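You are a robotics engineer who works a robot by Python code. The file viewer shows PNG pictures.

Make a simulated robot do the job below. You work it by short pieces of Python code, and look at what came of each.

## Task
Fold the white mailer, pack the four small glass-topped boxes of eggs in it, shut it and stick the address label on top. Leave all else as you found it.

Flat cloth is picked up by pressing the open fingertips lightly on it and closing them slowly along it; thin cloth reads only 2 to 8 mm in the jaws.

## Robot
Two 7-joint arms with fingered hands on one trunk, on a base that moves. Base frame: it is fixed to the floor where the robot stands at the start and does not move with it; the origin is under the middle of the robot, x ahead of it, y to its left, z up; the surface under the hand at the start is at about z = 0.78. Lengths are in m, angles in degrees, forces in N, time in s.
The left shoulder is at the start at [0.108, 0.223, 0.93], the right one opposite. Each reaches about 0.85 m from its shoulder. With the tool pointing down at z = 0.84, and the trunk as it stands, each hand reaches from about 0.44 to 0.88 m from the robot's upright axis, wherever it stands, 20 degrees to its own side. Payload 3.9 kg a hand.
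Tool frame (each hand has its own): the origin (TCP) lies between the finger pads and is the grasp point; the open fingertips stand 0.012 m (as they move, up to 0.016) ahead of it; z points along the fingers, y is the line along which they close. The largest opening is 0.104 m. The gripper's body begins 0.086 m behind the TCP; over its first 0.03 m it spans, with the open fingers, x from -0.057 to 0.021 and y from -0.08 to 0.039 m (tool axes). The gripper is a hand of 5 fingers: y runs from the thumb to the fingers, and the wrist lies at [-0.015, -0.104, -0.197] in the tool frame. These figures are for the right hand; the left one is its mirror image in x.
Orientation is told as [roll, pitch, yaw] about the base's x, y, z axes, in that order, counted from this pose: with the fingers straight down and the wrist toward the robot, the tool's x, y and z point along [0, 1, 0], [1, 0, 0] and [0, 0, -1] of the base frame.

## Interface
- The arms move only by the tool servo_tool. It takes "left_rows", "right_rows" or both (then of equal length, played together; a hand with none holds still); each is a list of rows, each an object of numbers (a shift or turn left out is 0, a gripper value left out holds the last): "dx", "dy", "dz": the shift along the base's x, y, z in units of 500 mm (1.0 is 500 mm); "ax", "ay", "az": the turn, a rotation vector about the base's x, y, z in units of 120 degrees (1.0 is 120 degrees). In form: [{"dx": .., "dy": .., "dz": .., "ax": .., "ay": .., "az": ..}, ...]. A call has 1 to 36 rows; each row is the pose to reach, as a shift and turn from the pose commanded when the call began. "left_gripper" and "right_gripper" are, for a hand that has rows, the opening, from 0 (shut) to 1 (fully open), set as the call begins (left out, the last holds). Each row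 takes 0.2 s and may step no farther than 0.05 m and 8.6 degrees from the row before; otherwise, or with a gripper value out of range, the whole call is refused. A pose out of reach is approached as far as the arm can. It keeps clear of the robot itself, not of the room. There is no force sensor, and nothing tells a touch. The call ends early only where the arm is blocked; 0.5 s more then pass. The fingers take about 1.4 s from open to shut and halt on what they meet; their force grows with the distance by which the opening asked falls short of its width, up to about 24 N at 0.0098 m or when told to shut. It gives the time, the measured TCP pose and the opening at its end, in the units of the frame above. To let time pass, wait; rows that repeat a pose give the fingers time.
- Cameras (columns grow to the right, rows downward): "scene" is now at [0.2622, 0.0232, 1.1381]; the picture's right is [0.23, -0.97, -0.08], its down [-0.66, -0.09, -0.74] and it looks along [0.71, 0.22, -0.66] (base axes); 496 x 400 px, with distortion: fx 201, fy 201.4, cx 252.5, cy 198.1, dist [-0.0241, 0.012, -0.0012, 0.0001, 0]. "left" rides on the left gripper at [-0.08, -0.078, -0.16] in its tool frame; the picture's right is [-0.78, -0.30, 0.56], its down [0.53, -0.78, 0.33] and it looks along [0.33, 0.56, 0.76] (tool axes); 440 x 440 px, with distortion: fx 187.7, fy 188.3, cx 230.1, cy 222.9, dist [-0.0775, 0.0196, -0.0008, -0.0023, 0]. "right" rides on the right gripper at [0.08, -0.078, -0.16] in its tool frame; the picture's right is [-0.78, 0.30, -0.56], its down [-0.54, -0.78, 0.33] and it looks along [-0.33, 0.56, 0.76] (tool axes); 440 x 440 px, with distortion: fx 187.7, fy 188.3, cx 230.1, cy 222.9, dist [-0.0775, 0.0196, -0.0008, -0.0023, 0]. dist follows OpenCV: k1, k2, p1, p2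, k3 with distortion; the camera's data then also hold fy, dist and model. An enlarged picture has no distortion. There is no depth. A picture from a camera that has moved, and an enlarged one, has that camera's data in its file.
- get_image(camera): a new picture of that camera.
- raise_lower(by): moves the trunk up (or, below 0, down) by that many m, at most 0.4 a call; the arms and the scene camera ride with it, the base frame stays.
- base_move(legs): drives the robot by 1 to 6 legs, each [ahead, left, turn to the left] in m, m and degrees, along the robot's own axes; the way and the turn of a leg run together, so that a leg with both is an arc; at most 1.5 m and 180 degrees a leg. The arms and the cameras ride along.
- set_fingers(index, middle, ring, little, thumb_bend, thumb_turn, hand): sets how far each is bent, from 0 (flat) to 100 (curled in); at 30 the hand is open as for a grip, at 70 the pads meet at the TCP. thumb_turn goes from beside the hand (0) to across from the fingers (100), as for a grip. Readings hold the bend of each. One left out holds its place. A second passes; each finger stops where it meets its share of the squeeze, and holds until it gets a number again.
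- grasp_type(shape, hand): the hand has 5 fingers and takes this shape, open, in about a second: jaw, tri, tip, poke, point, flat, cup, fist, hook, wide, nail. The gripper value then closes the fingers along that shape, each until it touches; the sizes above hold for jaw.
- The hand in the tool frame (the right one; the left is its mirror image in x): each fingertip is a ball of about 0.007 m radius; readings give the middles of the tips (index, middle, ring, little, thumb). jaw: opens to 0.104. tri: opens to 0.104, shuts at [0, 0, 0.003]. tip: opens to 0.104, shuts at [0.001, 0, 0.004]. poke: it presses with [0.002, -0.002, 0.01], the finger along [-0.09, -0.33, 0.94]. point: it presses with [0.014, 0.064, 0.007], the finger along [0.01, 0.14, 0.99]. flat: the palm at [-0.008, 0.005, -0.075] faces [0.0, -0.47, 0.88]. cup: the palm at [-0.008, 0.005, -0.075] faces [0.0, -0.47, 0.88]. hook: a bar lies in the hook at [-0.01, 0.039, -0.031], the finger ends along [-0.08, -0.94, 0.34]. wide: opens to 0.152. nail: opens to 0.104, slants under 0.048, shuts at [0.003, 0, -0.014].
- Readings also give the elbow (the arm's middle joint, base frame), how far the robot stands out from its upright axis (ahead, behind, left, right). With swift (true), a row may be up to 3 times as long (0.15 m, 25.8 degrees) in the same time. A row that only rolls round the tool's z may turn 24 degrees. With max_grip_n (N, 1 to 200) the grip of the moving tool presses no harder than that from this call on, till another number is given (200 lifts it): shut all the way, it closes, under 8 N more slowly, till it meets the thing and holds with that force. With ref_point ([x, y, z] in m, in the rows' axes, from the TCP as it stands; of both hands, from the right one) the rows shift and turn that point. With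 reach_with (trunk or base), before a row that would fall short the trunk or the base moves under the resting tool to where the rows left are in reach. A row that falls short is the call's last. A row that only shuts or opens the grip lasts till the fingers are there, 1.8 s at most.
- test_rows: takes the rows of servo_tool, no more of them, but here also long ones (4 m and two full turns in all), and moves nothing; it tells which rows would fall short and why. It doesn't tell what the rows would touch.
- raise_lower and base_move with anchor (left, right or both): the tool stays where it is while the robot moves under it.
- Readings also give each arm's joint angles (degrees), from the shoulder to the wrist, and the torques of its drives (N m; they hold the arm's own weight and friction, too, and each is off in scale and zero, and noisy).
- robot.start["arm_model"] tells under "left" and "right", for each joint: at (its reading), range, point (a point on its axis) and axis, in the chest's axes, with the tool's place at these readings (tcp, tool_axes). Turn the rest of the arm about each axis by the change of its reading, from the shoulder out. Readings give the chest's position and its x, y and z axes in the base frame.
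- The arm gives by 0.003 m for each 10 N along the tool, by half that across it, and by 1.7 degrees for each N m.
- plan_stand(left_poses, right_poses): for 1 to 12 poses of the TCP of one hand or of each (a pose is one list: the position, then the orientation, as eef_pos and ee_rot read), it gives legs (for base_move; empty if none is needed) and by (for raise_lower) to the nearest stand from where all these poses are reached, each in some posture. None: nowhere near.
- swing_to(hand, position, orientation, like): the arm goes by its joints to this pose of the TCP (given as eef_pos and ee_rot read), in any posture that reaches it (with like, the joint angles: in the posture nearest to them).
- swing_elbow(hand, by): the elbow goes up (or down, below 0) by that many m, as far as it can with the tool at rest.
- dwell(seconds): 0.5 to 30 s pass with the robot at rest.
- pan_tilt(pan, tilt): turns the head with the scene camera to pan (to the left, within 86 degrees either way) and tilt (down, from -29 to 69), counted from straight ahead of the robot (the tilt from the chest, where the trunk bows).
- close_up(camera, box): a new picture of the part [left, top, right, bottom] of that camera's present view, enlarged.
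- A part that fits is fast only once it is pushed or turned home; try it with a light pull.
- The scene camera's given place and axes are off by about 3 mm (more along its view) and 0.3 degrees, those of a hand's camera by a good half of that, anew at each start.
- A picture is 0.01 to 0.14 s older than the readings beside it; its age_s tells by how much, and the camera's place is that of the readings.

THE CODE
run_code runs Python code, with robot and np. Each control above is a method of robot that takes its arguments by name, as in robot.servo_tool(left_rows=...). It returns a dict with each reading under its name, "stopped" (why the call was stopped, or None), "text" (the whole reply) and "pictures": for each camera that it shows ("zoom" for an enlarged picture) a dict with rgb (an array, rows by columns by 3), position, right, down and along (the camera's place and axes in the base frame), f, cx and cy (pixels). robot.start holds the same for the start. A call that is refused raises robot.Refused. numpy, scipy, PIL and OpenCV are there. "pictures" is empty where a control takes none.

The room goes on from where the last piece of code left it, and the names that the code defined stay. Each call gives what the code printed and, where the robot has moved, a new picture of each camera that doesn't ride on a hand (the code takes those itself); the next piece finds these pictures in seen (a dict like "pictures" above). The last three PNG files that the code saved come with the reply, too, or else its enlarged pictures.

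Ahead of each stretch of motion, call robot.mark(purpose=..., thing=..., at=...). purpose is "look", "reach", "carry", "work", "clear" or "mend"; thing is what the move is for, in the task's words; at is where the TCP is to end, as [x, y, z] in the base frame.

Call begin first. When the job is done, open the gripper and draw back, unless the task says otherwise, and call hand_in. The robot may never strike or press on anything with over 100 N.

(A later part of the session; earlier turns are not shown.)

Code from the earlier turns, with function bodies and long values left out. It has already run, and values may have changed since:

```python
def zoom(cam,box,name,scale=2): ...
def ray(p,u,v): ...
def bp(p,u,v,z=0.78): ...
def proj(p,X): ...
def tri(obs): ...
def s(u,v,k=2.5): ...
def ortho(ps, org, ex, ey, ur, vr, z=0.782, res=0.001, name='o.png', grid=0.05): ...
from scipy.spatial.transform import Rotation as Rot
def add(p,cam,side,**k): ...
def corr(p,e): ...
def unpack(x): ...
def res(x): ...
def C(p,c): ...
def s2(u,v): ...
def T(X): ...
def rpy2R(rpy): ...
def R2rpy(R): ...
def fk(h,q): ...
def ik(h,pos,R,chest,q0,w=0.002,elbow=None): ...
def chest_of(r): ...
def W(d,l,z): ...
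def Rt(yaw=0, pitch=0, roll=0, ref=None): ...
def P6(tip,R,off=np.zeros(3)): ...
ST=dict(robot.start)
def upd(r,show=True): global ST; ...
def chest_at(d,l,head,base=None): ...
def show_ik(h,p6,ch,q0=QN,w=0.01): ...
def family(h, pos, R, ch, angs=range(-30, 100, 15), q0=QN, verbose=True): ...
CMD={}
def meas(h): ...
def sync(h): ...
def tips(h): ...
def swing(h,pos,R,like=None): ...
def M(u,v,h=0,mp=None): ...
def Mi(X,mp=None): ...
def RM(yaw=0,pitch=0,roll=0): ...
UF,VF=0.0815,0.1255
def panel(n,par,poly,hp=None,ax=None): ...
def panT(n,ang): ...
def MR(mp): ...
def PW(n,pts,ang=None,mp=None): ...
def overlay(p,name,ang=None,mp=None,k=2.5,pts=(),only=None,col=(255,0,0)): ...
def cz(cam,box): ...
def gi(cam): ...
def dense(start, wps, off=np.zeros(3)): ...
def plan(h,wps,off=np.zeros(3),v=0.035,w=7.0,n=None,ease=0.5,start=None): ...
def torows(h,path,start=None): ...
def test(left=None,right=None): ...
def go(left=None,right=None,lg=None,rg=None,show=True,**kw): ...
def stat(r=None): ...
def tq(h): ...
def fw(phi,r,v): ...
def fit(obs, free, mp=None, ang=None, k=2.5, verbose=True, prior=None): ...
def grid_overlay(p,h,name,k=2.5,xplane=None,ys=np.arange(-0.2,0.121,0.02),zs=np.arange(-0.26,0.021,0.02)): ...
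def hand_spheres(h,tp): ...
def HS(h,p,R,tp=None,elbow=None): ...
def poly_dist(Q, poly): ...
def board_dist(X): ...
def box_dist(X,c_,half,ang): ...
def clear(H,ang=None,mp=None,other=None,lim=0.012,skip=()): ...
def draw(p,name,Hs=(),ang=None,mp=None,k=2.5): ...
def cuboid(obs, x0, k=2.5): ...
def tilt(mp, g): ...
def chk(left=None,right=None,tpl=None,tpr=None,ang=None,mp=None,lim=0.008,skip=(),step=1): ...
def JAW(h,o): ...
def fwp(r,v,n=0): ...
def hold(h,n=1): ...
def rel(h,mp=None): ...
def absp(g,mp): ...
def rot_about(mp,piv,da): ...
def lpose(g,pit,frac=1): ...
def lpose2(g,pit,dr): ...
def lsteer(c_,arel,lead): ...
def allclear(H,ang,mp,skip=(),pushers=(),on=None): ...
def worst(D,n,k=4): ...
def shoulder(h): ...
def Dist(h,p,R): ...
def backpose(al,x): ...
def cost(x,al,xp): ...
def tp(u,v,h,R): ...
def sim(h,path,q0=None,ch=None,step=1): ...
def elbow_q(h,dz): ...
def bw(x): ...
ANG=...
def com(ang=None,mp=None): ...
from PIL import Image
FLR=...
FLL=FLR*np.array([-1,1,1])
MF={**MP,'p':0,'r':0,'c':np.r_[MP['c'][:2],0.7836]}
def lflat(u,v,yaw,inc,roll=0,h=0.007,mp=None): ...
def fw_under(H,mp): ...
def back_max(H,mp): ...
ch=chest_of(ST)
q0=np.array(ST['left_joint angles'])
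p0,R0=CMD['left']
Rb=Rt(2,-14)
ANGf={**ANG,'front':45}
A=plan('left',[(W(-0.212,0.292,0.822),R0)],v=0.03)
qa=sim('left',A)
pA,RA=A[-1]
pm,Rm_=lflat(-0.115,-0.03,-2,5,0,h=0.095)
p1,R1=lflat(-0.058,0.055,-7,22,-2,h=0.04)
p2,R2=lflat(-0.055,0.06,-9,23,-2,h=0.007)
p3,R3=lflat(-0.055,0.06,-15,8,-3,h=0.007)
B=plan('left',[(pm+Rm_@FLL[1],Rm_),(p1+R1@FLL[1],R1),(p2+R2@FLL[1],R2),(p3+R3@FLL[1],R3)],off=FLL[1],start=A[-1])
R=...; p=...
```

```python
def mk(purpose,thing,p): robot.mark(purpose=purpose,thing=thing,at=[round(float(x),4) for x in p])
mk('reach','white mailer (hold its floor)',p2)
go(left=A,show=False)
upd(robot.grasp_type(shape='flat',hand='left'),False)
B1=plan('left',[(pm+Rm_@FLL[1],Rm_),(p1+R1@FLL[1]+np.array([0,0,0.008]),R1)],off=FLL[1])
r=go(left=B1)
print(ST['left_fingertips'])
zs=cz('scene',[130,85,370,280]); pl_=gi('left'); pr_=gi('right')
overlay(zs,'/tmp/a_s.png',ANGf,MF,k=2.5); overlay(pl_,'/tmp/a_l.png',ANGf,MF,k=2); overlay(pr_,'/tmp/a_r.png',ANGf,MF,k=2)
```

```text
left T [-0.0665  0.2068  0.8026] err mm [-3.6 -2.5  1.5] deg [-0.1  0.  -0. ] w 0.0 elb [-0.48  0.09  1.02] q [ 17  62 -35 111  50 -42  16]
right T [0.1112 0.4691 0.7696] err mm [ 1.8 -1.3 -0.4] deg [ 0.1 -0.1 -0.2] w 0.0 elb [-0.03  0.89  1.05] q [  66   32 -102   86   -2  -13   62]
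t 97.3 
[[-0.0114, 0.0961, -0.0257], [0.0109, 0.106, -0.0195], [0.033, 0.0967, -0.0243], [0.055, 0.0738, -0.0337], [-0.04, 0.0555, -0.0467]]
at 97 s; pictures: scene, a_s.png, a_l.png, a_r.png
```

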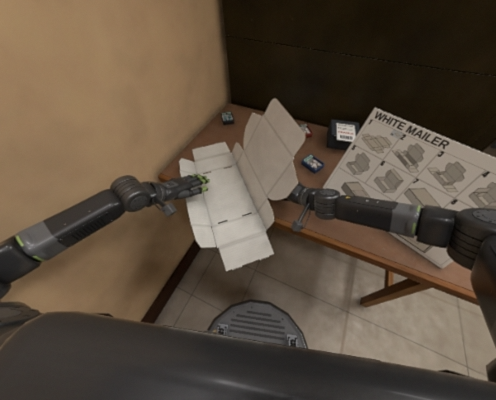

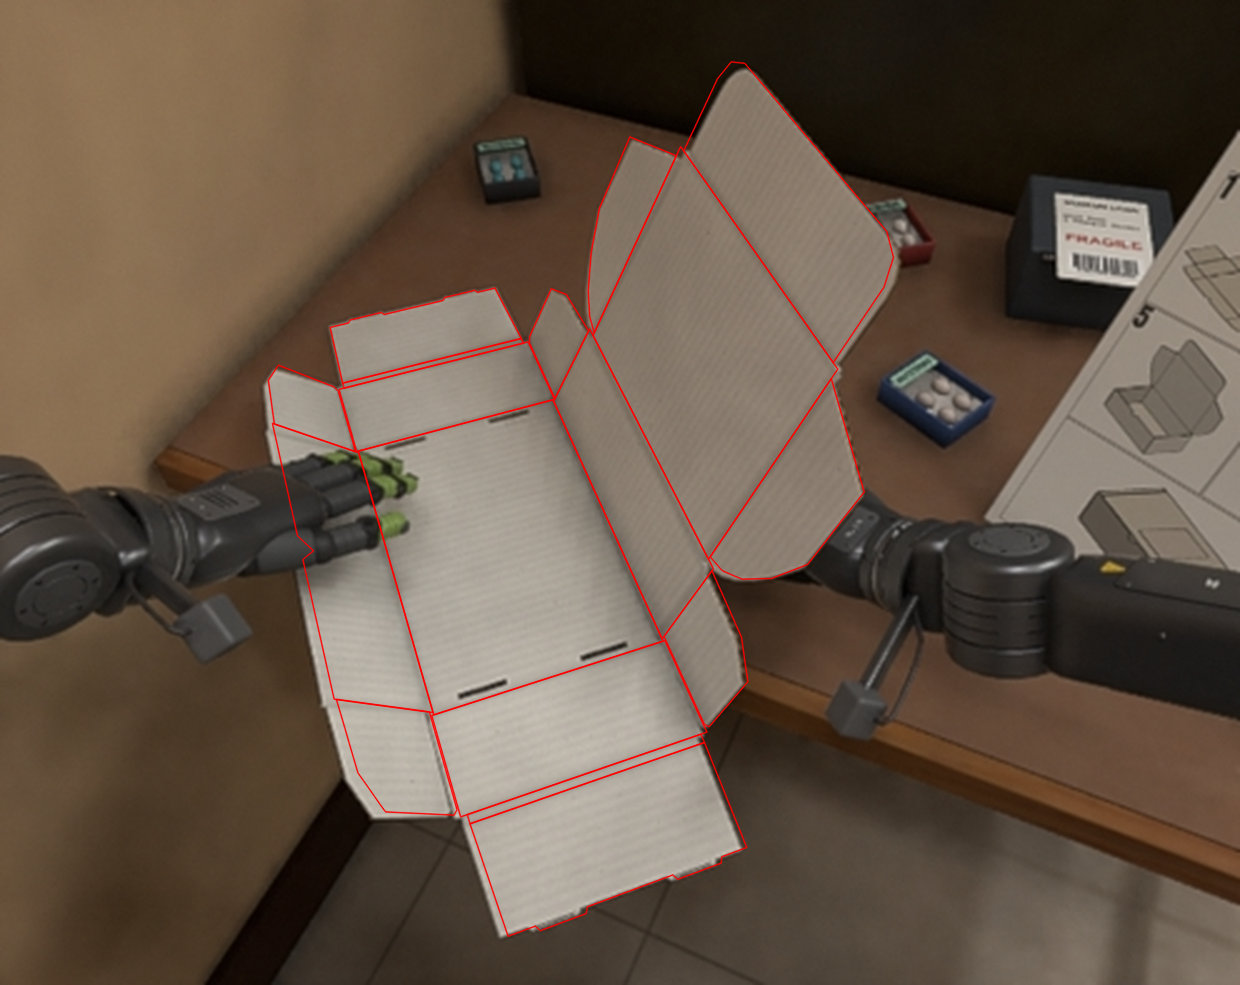

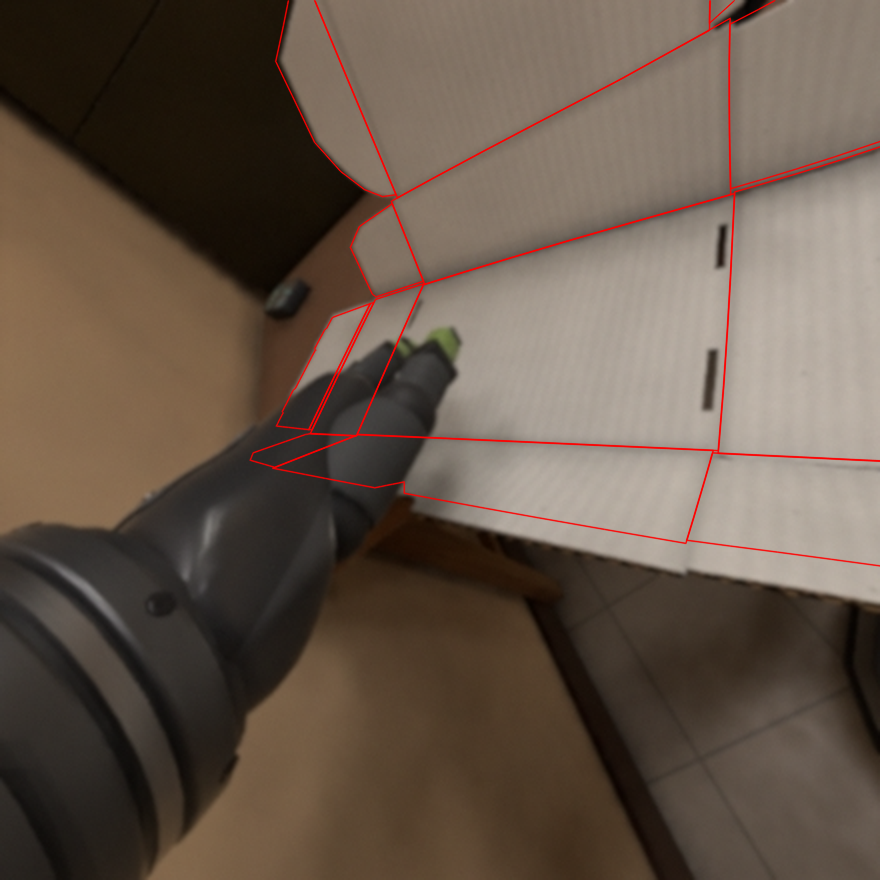

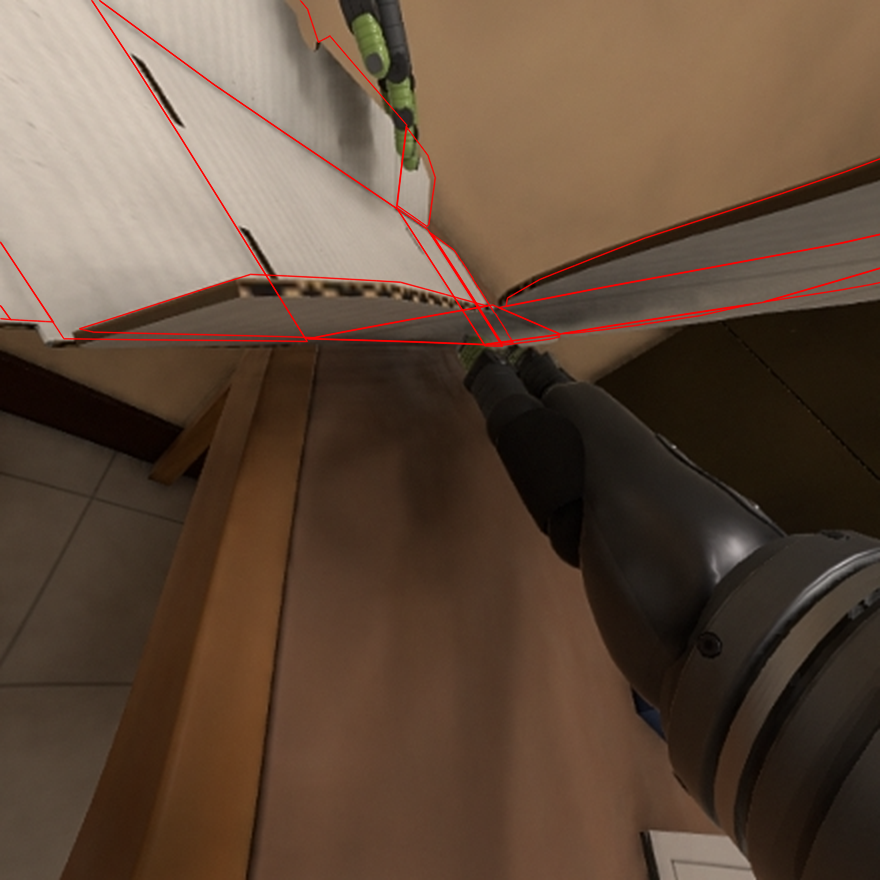

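```python
MP=dict(MF)
MP,ANG=fit([(pl_,'front',(-0.1561,-0.1236,0),(687,571),2),(pl_,'floor',(0.0815,-0.1255),(733,191),2),(pl_,'floor',(-0.0815,-0.1255),(718,452),2),(pl_,'floor',(0.0815,0.1255),(424,283),2),
  (zs,'feR',(-0.1383,-0.2),(373,817)),(zs,'inR',(-0.0755,-0.2805),(502,936)),(zs,'inR',(0.0755,-0.2805),(745,847)),(zs,'inL',(-0.0755,0.2805),(330,326)),(zs,'inL',(0.0755,0.2805),(497,289)),(zs,'lid',(0.3158,-0.1155),(838,374))],['x','y','a','front','back'],mp=MP,ang=ANG)
MF=MP
tq0=tq('left')
def pressed(p,R,tip,F):
    # command that leaves the hand at (p,R) while 'tip' (tool frame) presses down with F newtons
    f=np.array([0,0,-F]); z=R[:,2]; dp=(f@z)*z*0.0003+(f-(f@z)*z)*0.00015
    dR=Rot.from_rotvec(np.radians(1.7)*np.cross(R@tip,f)).as_matrix()
    return p+dp,dR@R
p2,R2=pressed(*lflat(-0.052,0.06,-9,21,-2,h=0.007),FLL[1],6); p3,R3=pressed(*lflat(-0.052,0.06,-15,7.5,-3,h=0.007),FLL[1],18)
B2=plan('left',[(p2+R2@FLL[1],R2),(p3+R3@FLL[1],R3)],off=FLL[1],v=0.02,w=4)
sim('left',B2)
mk('work','white mailer (hold its floor)',p3)
r=go(left=B2)
print(ST['left_fingertips'],ST['left_bend']); print(Mi(tips('left')).round(4)); print(tq0,tq('left'))
zs=cz('scene',[130,85,370,280]); pl_=gi('left'); pr_=gi('right')
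overlay(zs,'/tmp/a_s.png',{**ANG,'front':3},k=2.5); overlay(pl_,'/tmp/a_l.png',{**ANG,'front':3},k=2); overlay(pr_,'/tmp/a_r.png',{**ANG,'front':3},k=2)
```

```text
{'x': 473.4, 'y': 328.0, 'a': -62.4, 'front': 38.4, 'back': 62.5} res [-1.3  0.2  1.5  1.3  0.2  0.1 -0.1  0.5  1.7  0.4  1.2  0.5 -0.2  0.9  0.3  0.4 -0.5 -0.4  0.2 -1.2] centreT [0.042  0.2844 0.7836] rel -45.6
0 [ 18.  61. -36. 108.  51. -41.  14.] [-0.47  0.09  1.02] 
1 [ 18.  59. -38. 105.  51. -39.  10.] [-0.47  0.1   1.01] 
2 [ 19.  58. -39. 102.  53. -37.   7.] [-0.47  0.1   1.01] 
3 [ 18.  58. -40.  99.  57. -30.   1.] [-0.47  0.1   1.01] 
4 [ 18.  58. -42.  96.  65. -24.  -7.] [-0.47  0.1   1.01] 
5 [ 18.  58. -44.  93.  77. -19. -21.] [-0.47  0.1   1.01] 
6 [ 17.  57. -42.  91.  85. -18. -31.] [-0.47  0.11  1.  ] 
min elbow l 0.095
left T [-0.0445  0.1936  0.7327] err mm [-0.6 -0.2  2.5] deg [-0.2 -1.4  0.2] w 0.0 elb [-0.47  0.1   1.01] q [ 19  59 -47  92  86 -14 -30]
right T [0.1099 0.4691 0.7696] err mm [ 0.5 -1.  -0.4] deg [ 0.1 -0.1 -0.2] w 0.0 elb [-0.03  0.89  1.05] q [  66   32 -102   86   -2  -13   62]
t 99.3 
[[-0.0118, 0.0974, -0.0254], [0.011, 0.1081, -0.0226], [0.0327, 0.1001, -0.0261], [0.0557, 0.077, -0.0398], [-0.04, 0.0555, -0.0467]] [0.0, 0.0, 0.0, 0.0, 71.0, 0.0]
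[[-0.0482  0.0355  0.0053]
 [-0.0499  0.0608  0.0051]
 [-0.0683  0.0753  0.0048]
 [-0.1027  0.0824  0.0092]
 [-0.0747 -0.0118  0.0131]]
[ 8.08  8.82  6.49  3.59 -0.14  0.75  0.  ] [ 7.    8.13  3.38  1.57  0.09 -0.16  0.01]
at 99 s; pictures: scene, a_s.png, a_l.png, a_r.png
```

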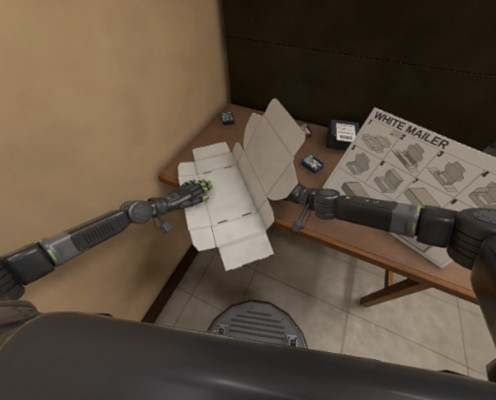

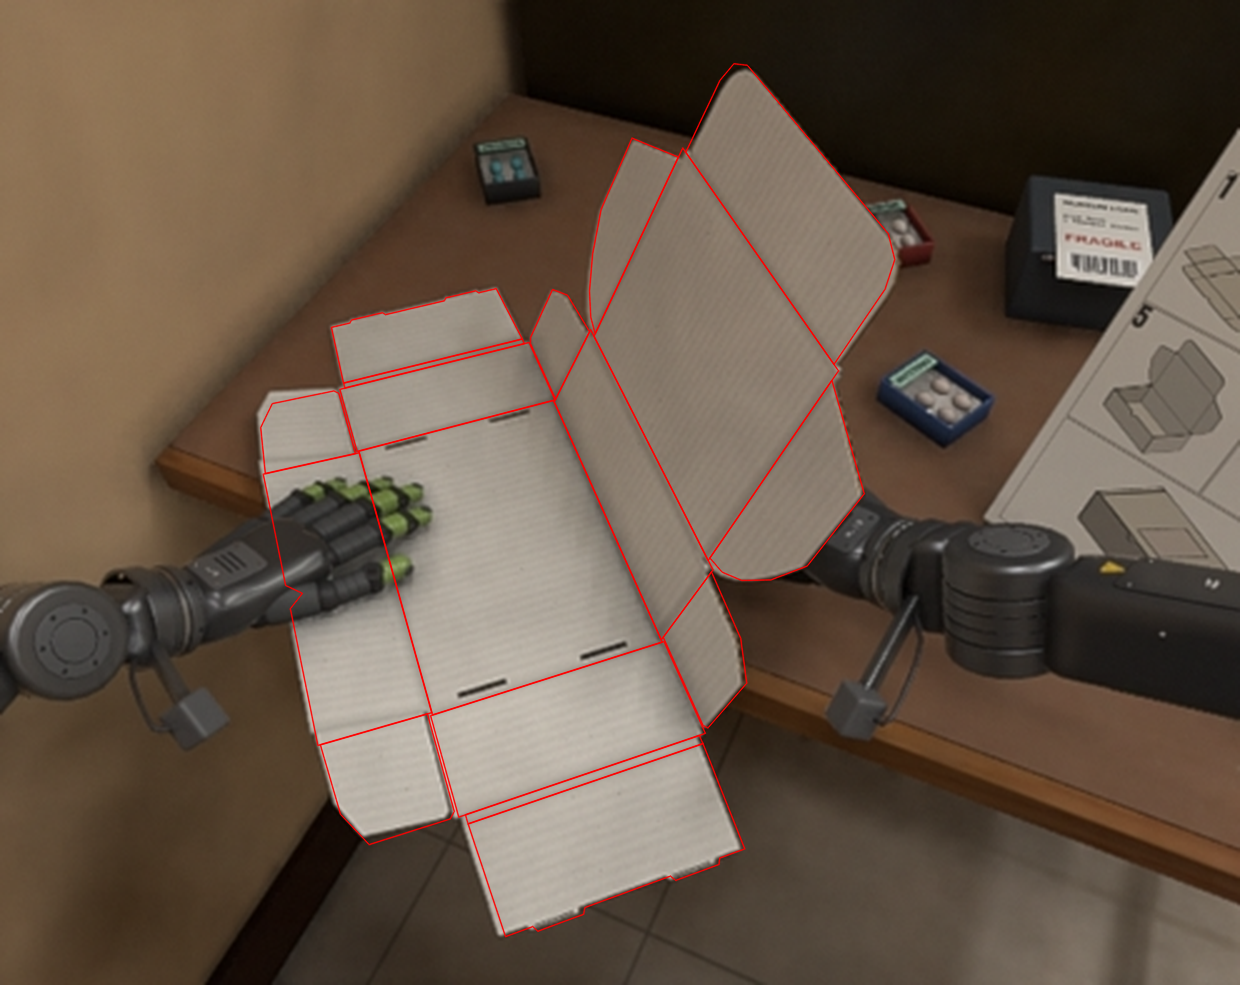

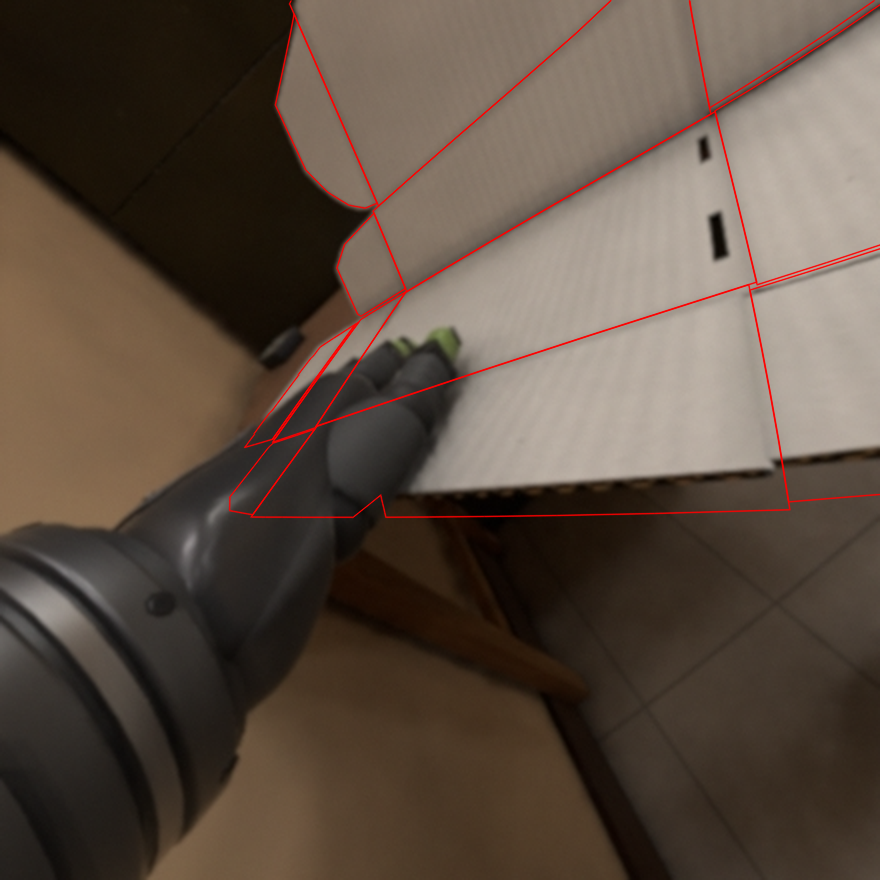

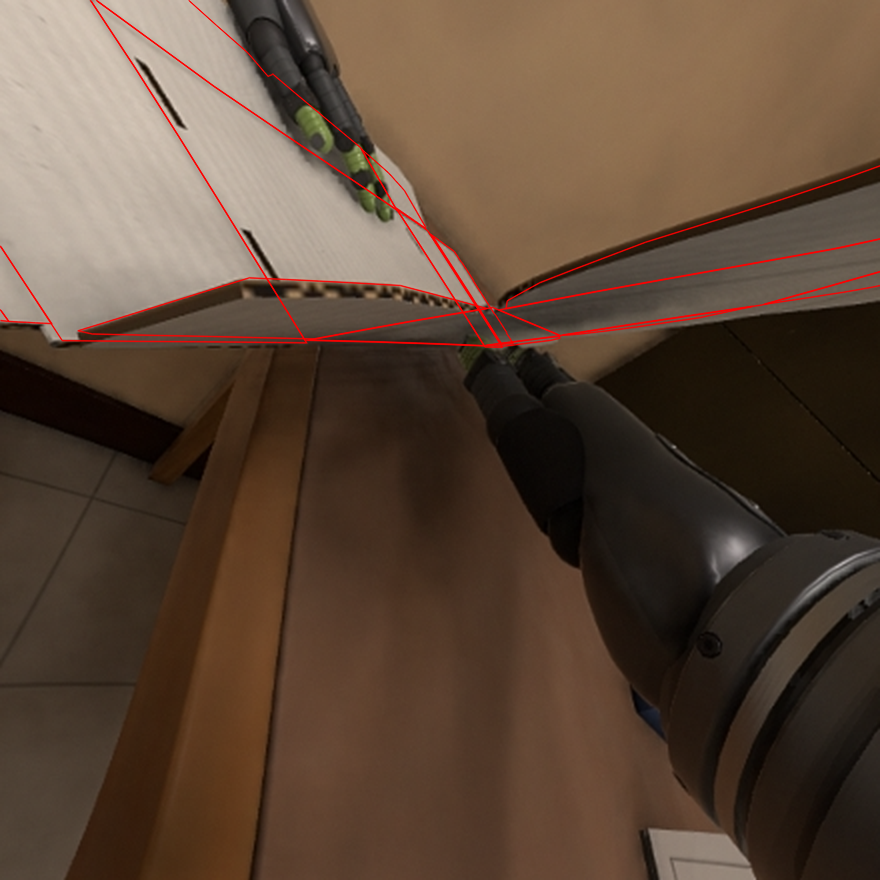

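```python
TTr=FLR[4]
def backpose2(al,r_,v,yaw,inc,roll,gap=0.0):
    an={**ANG,'back':al,'lid':0,'front':5}
    R=Rt(yaw,inc-28,roll,ref=MP['a']); tip=PW('back',[(UF+r_,v,-0.003-0.008-gap)],an)[0]; return tip-R@TTr,R,an
pR,RR=CMD['right']; print(R2rpy(RR), Mi(pR+RR@TTr))
Rn,tn=panT('back',ANG); print('thumb in wall frame',(((pR+RR@TTr)-MP['c'])@MR(MP)-tn)@Rn)
pLh,RLh=CMD['left']; pLh=pLh-np.array([0,0,0.008]); 
pLm,RLm=lflat(-0.05,0.06,-15,6,-3,h=0.005); HL=HS('left',pLm,RLm,FLL,np.array(ST['left_elbow']))
ARC2=[(70,0.058,-0.078,118,6,-13),(90,0.06,-0.08,115,6,-13),(110,0.06,-0.08,113,6,-14),(130,0.06,-0.08,112,7,-16),(150,0.059,-0.08,112,9,-22),(166,0.058,-0.08,112,12,-28)]
q=np.array(ST['right_joint angles'])
for a_ in ARC2:
    p,R,an=backpose2(*a_); q,e,er,pts=ik('right',p,R,ch,q); H=HS('right',p,R,FLR,pts[3])
    print(a_[0],q.round(0),round(e,3),round(Dist('right',p,R),2),clear(H,an,MP,HL,lim=0.008),'| L',clear(HL,an,MP,lim=0.01,skip=('floor','front')).keys())
```

```text
[-13.    -22.     59.445] [ 0.1145 -0.0746  0.0418]
thumb in wall frame [ 0.1338 -0.0746 -0.01  ]
70 [  66.   33. -101.   90.   -2.  -19.   63.] 0.0 0.47 {'back:thumb': 7, 'back:thumbT': 0} | L dict_keys(['table:index', 'table:indexT', 'table:middle', 'table:middleT', 'table:ring', 'table:ringT', 'table:little', 'table:littleT'])
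90 [  65.   32. -100.   95.   -2.  -28.   64.] 0.0 0.46 {'back:thumb': 7, 'back:thumbT': 0} | L dict_keys(['table:index', 'table:indexT', 'table:middle', 'table:middleT', 'table:ring', 'table:ringT', 'table:little', 'table:littleT'])
110 [ 63.  30. -99.  97.  -4. -35.  65.] 0.0 0.45 {'back:thumb': 6, 'back:thumbT': 0} | L dict_keys(['table:index', 'table:indexT', 'table:middle', 'table:middleT', 'table:ring', 'table:ringT', 'table:little', 'table:littleT'])
130 [ 62.  27. -99.  98.  -5. -42.  65.] 0.0 0.44 {'back:thumb': 5, 'back:thumbT': 0} | L dict_keys(['table:index', 'table:indexT', 'table:middle', 'table:middleT', 'table:ring', 'table:ringT', 'table:little', 'table:littleT'])
150 [  61.   23. -101.   98.   -7.  -50.   63.] 0.0 0.44 {'back:thumb': 3, 'back:thumbT': 0} | L dict_keys(['table:index', 'table:indexT', 'table:middle', 'table:middleT', 'table:ring', 'table:ringT', 'table:little', 'table:littleT'])
166 [  61.   19. -102.   97.   -7.  -58.   60.] 0.0 0.45 {'back:thumb': 3, 'back:thumbT': 0} | L dict_keys(['tuck:palm', 'tuck:flange', 'tuck:wrist', 'tuck:cam', 'table:index', 'table:indexT', 'table:middle', 'table:middleT', 'table:ring', 'table:ringT', 'table:little', 'table:littleT'])
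at 99 s; pictures: none, as the robot has not moved
```

```python
def bw2(x): p,R,an=backpose2(*x); return (p+R@TTr,R)
def arcx(al):
    A_=np.array(ARC2); return [al]+[float(np.interp(al,A_[:,0],A_[:,k])) for k in range(1,6)]
PR=plan('right',[bw2(arcx(a_)) for a_ in (70,80,90,100,110,120,130,140,150,158)],off=TTr,v=0.014,w=5)
PL=plan('left',[(pLh,RLh)],n=2)
print(len(PR))
mk('work','white mailer (back wall)',PR[-1][0])
r=go(left=PL,right=PR)
print(Mi(tips('left')).round(4)); print(tq('left'),tq('right'),ST['right_fingertips'][4])
zs=cz('scene',[130,85,370,280]); pl_=gi('left'); pr_=gi('right')
an={**ANG,'front':3,'back':158,'lid':0}
overlay(zs,'/tmp/a_s.png',an,k=2.5); overlay(pl_,'/tmp/a_l.png',an,k=2); overlay(pr_,'/tmp/a_r.png',an,k=2)
```

```text
9
left T [-0.0398  0.1949  0.7331] err mm [ 3.5 -2.8 10.9] deg [-0.5 -3.   0.4] w 0.096 elb [-0.47  0.1   1.01] q [ 18  58 -46  91  90 -12 -35]
right T [0.0407 0.4312 0.7805] err mm [-1.  -2.6  6. ] deg [ 1.8 -0.3 -0.1] w 0.0 elb [-0.04  0.83  1.02] q [  62   22 -103   99   -8  -54   64]
t 101.7 
[[-0.0454  0.0373  0.0062]
 [-0.0485  0.0615  0.0051]
 [-0.0671  0.0765  0.0052]
 [-0.0995  0.0818  0.0082]
 [-0.0705 -0.0099  0.0153]]
[ 1.26  7.15 -1.22 -0.24 -0.08 -2.24  0.1 ] [10.58 -3.32  3.59  3.33 -0.19  1.21 -0.25] [0.0329, 0.0607, -0.0477]
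at 102 s; pictures: scene, a_s.png, a_l.png, a_r.png
```

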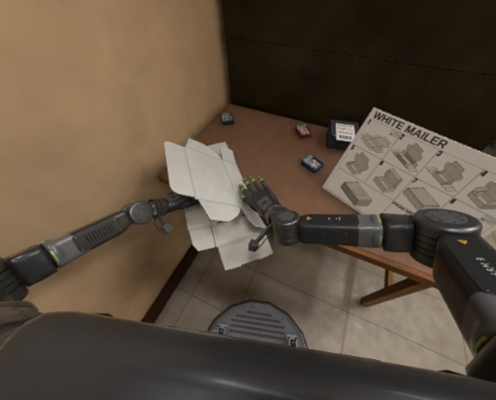

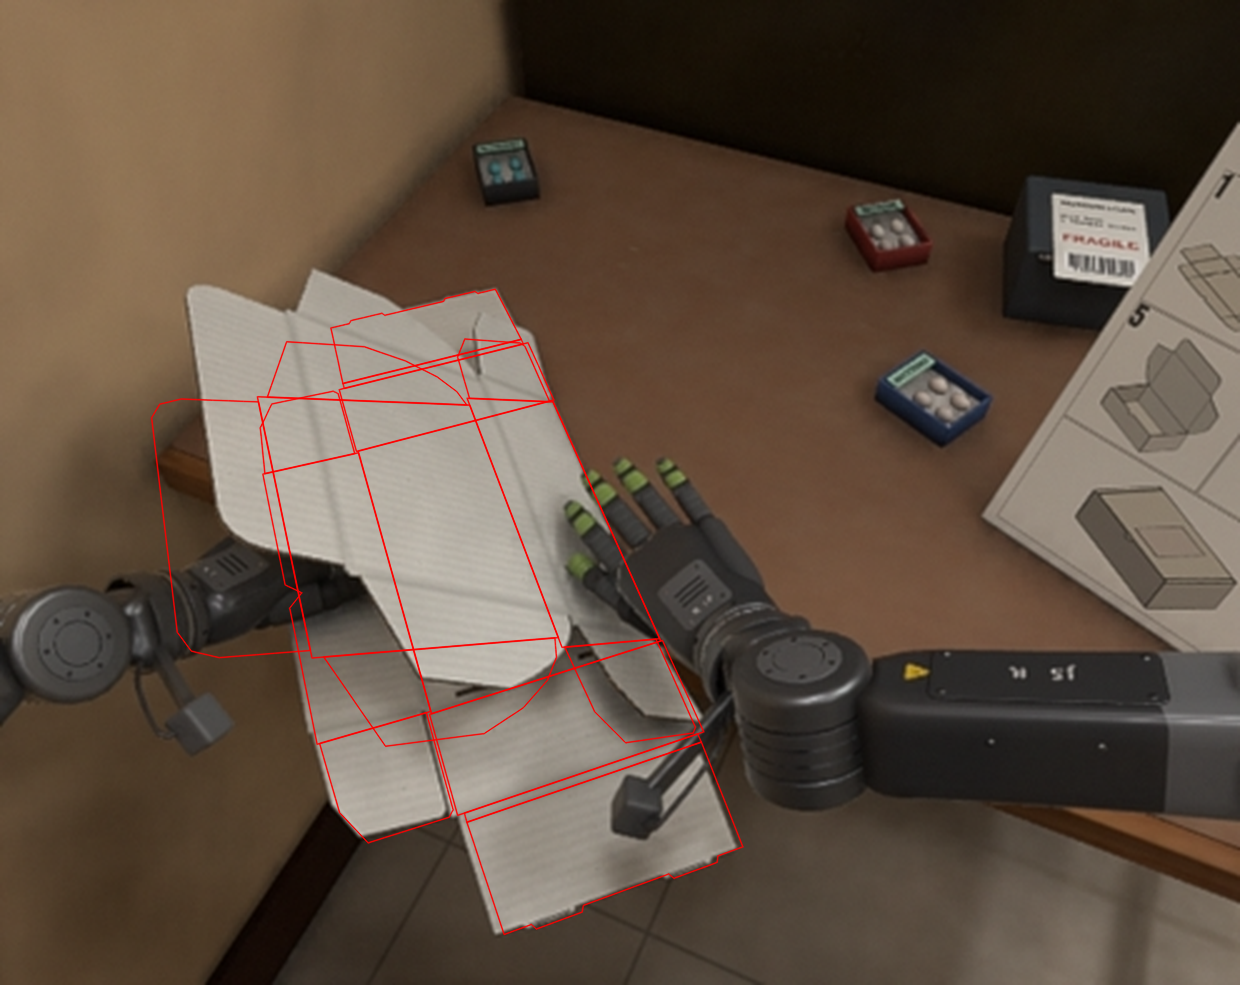

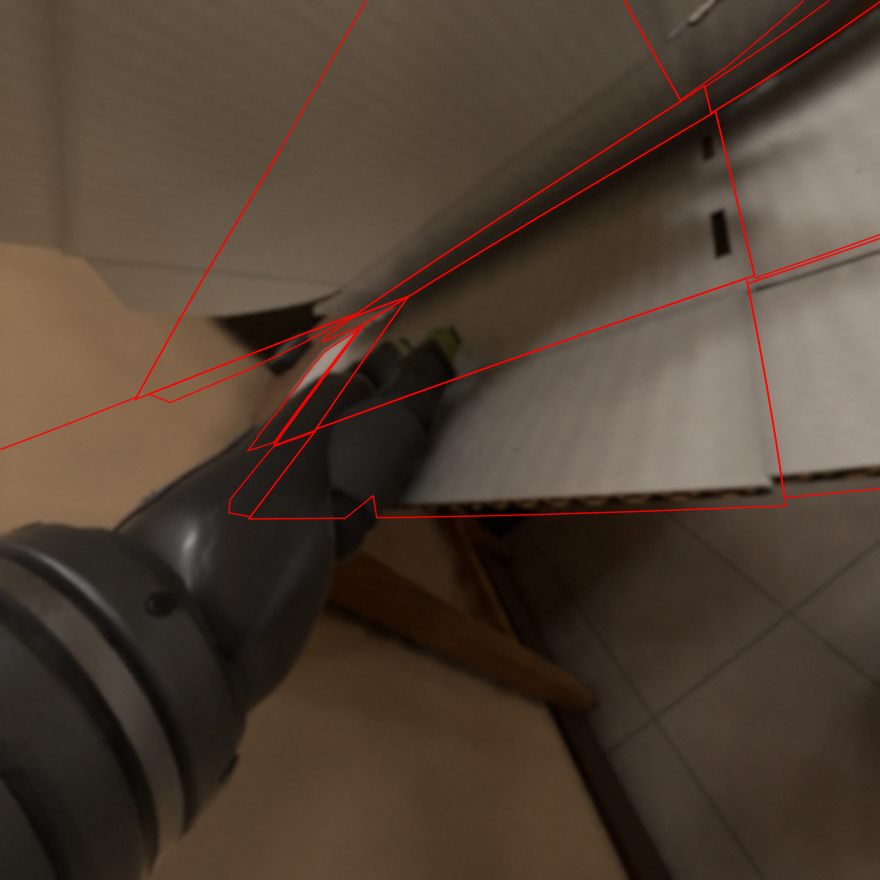

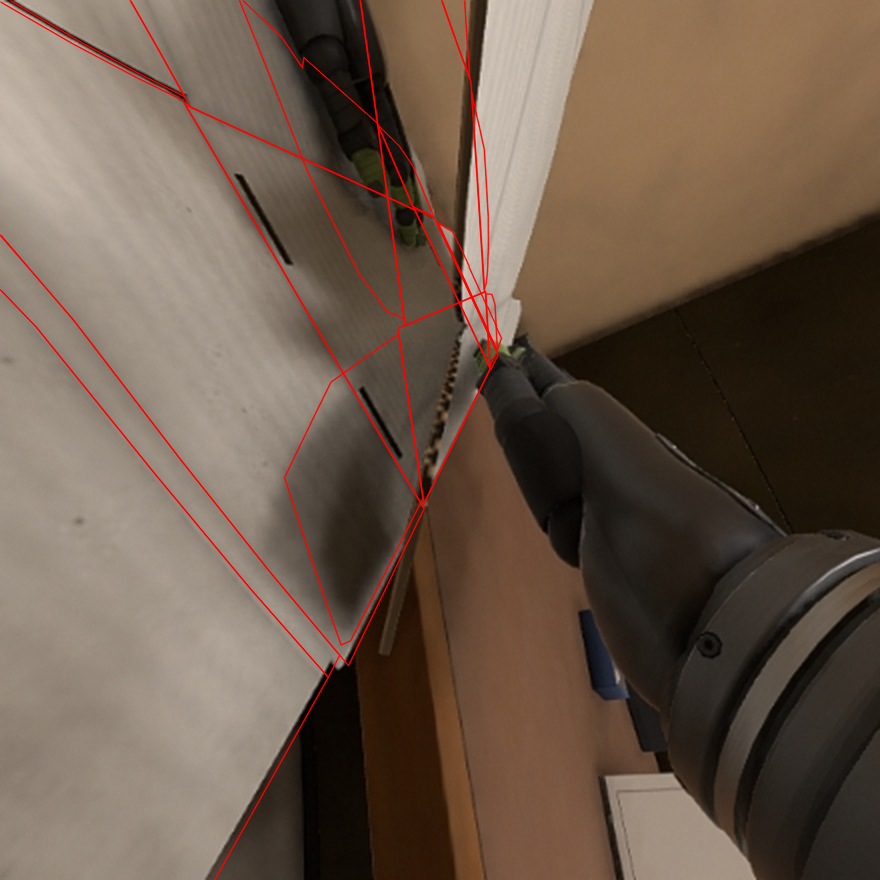

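```python
m_,a_=fit([(zs,'lid',(0.3158,0.1155),(292,311)),(zs,'duL',(0.286,0.1806),(314,269)),(zs,'duR',(0.286,-0.1806),(423,677)),(zs,'lid',(0.3158,-0.1155),(356,572)),(zs,'back',(0.1565,-0.1236,-0.003),(576,627)),
 (zs,'inR',(-0.0755,-0.2805),(497,933)),(zs,'inR',(0.0755,-0.2805),(740,847)),(zs,'inL',(0.0755,0.2805),(495,290))],['x','y','a','back','lid'],ang={**ANG,'back':135,'front':6})
overlay(zs,'/tmp/a_s.png',a_,m_,k=2.5)
z1=cz('right',[150,140,290,350]); overlay(z1,'/tmp/a_r.png',a_,m_,k=2,only=['beR'])
z2=cz('left',[250,0,440,150]); Image.fromarray(z2['rgb']).resize((880,int(880*z2['rgb'].shape[0]/z2['rgb'].shape[1]))).save('/tmp/a_l.png')
Rn,tn=panT('back',a_); print(((tips('right')-m_['c'])@MR(m_)-tn)@Rn)
```

```text
{'x': 473.7, 'y': 328.0, 'a': -62.8, 'back': 143.7, 'lid': -6.8} res [-1.  -0.9  0.1 -0.1  0.9 -0.  -1.3 -0.1 -0.6  0.   1.2  0.3 -0.1  0.4  1.  -0.6] centreT [0.0423 0.2844 0.7836] rel -46.0
[[ 0.1312 -0.0323 -0.0197]
 [ 0.1211 -0.0155 -0.0368]
 [ 0.1095 -0.0201 -0.0572]
 [ 0.0981 -0.0397 -0.0808]
 [ 0.141  -0.0775 -0.0124]]
at 102 s; pictures: a_s.png, a_r.png, a_l.png
```

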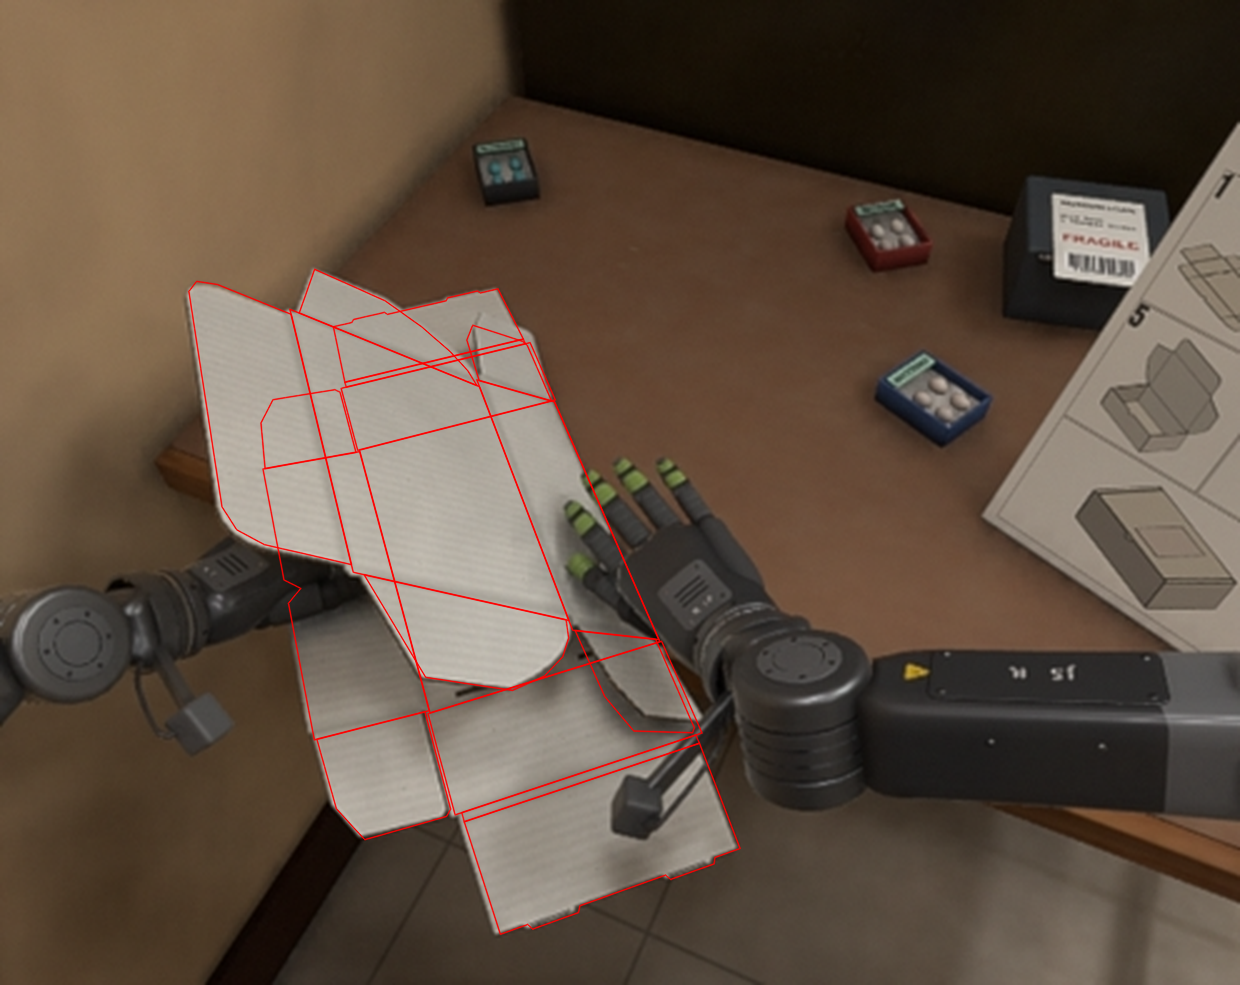

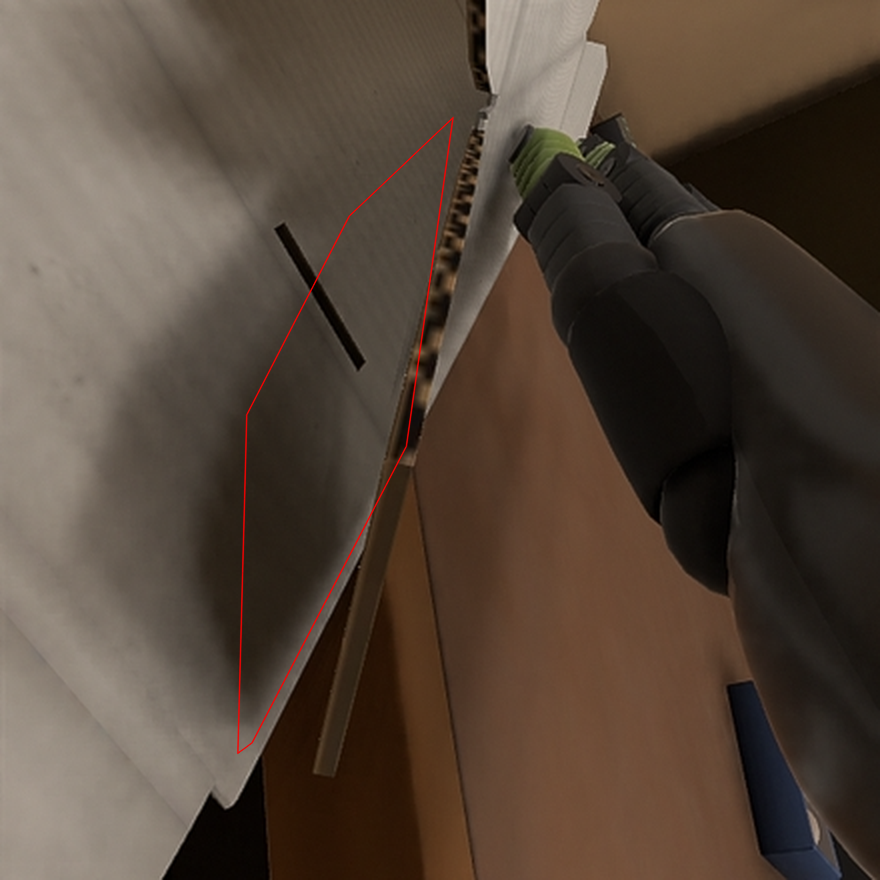

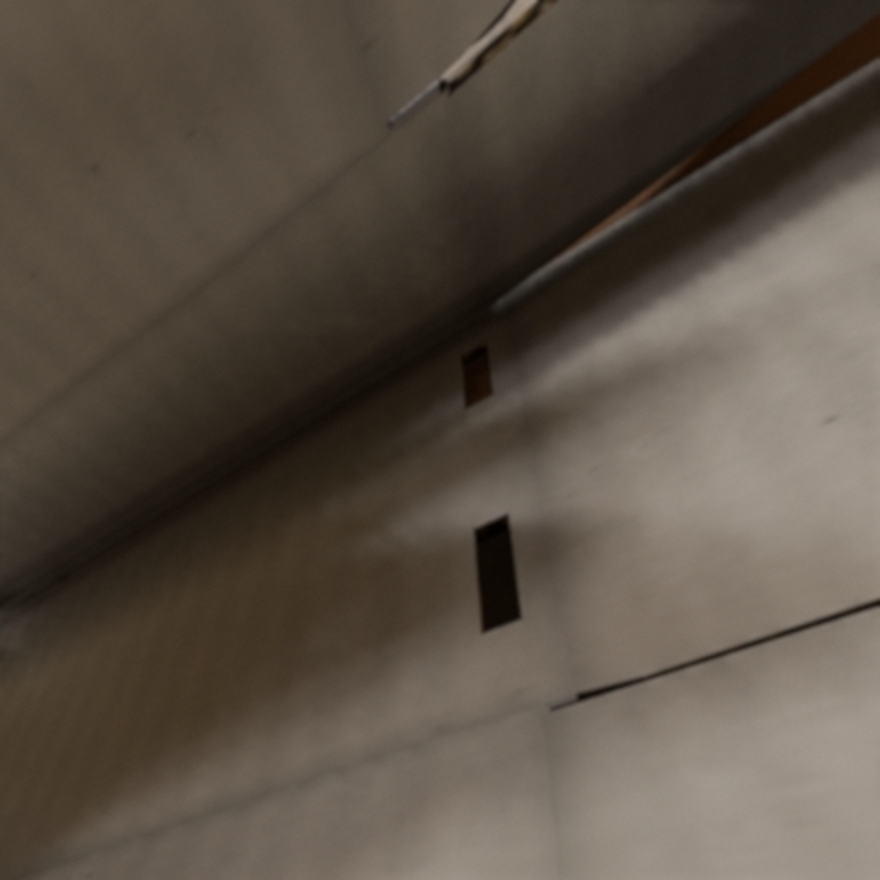

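```python
zs2=cz('scene',[150,125,290,265]); overlay(zs2,'/tmp/a_s.png',a_,m_,k=2.5,only=[])
z1=cz('right',[170,0,330,160]); overlay(z1,'/tmp/a_r.png',a_,m_,k=2,only=['lid','duR','tuck','back'])
z3=cz('left',[0,0,260,260]); overlay(z3,'/tmp/a_l.png',a_,m_,k=2,only=['lid','duL','tuck','back','beL'])
```

```text
at 102 s; pictures: a_s.png, a_r.png, a_l.png
```

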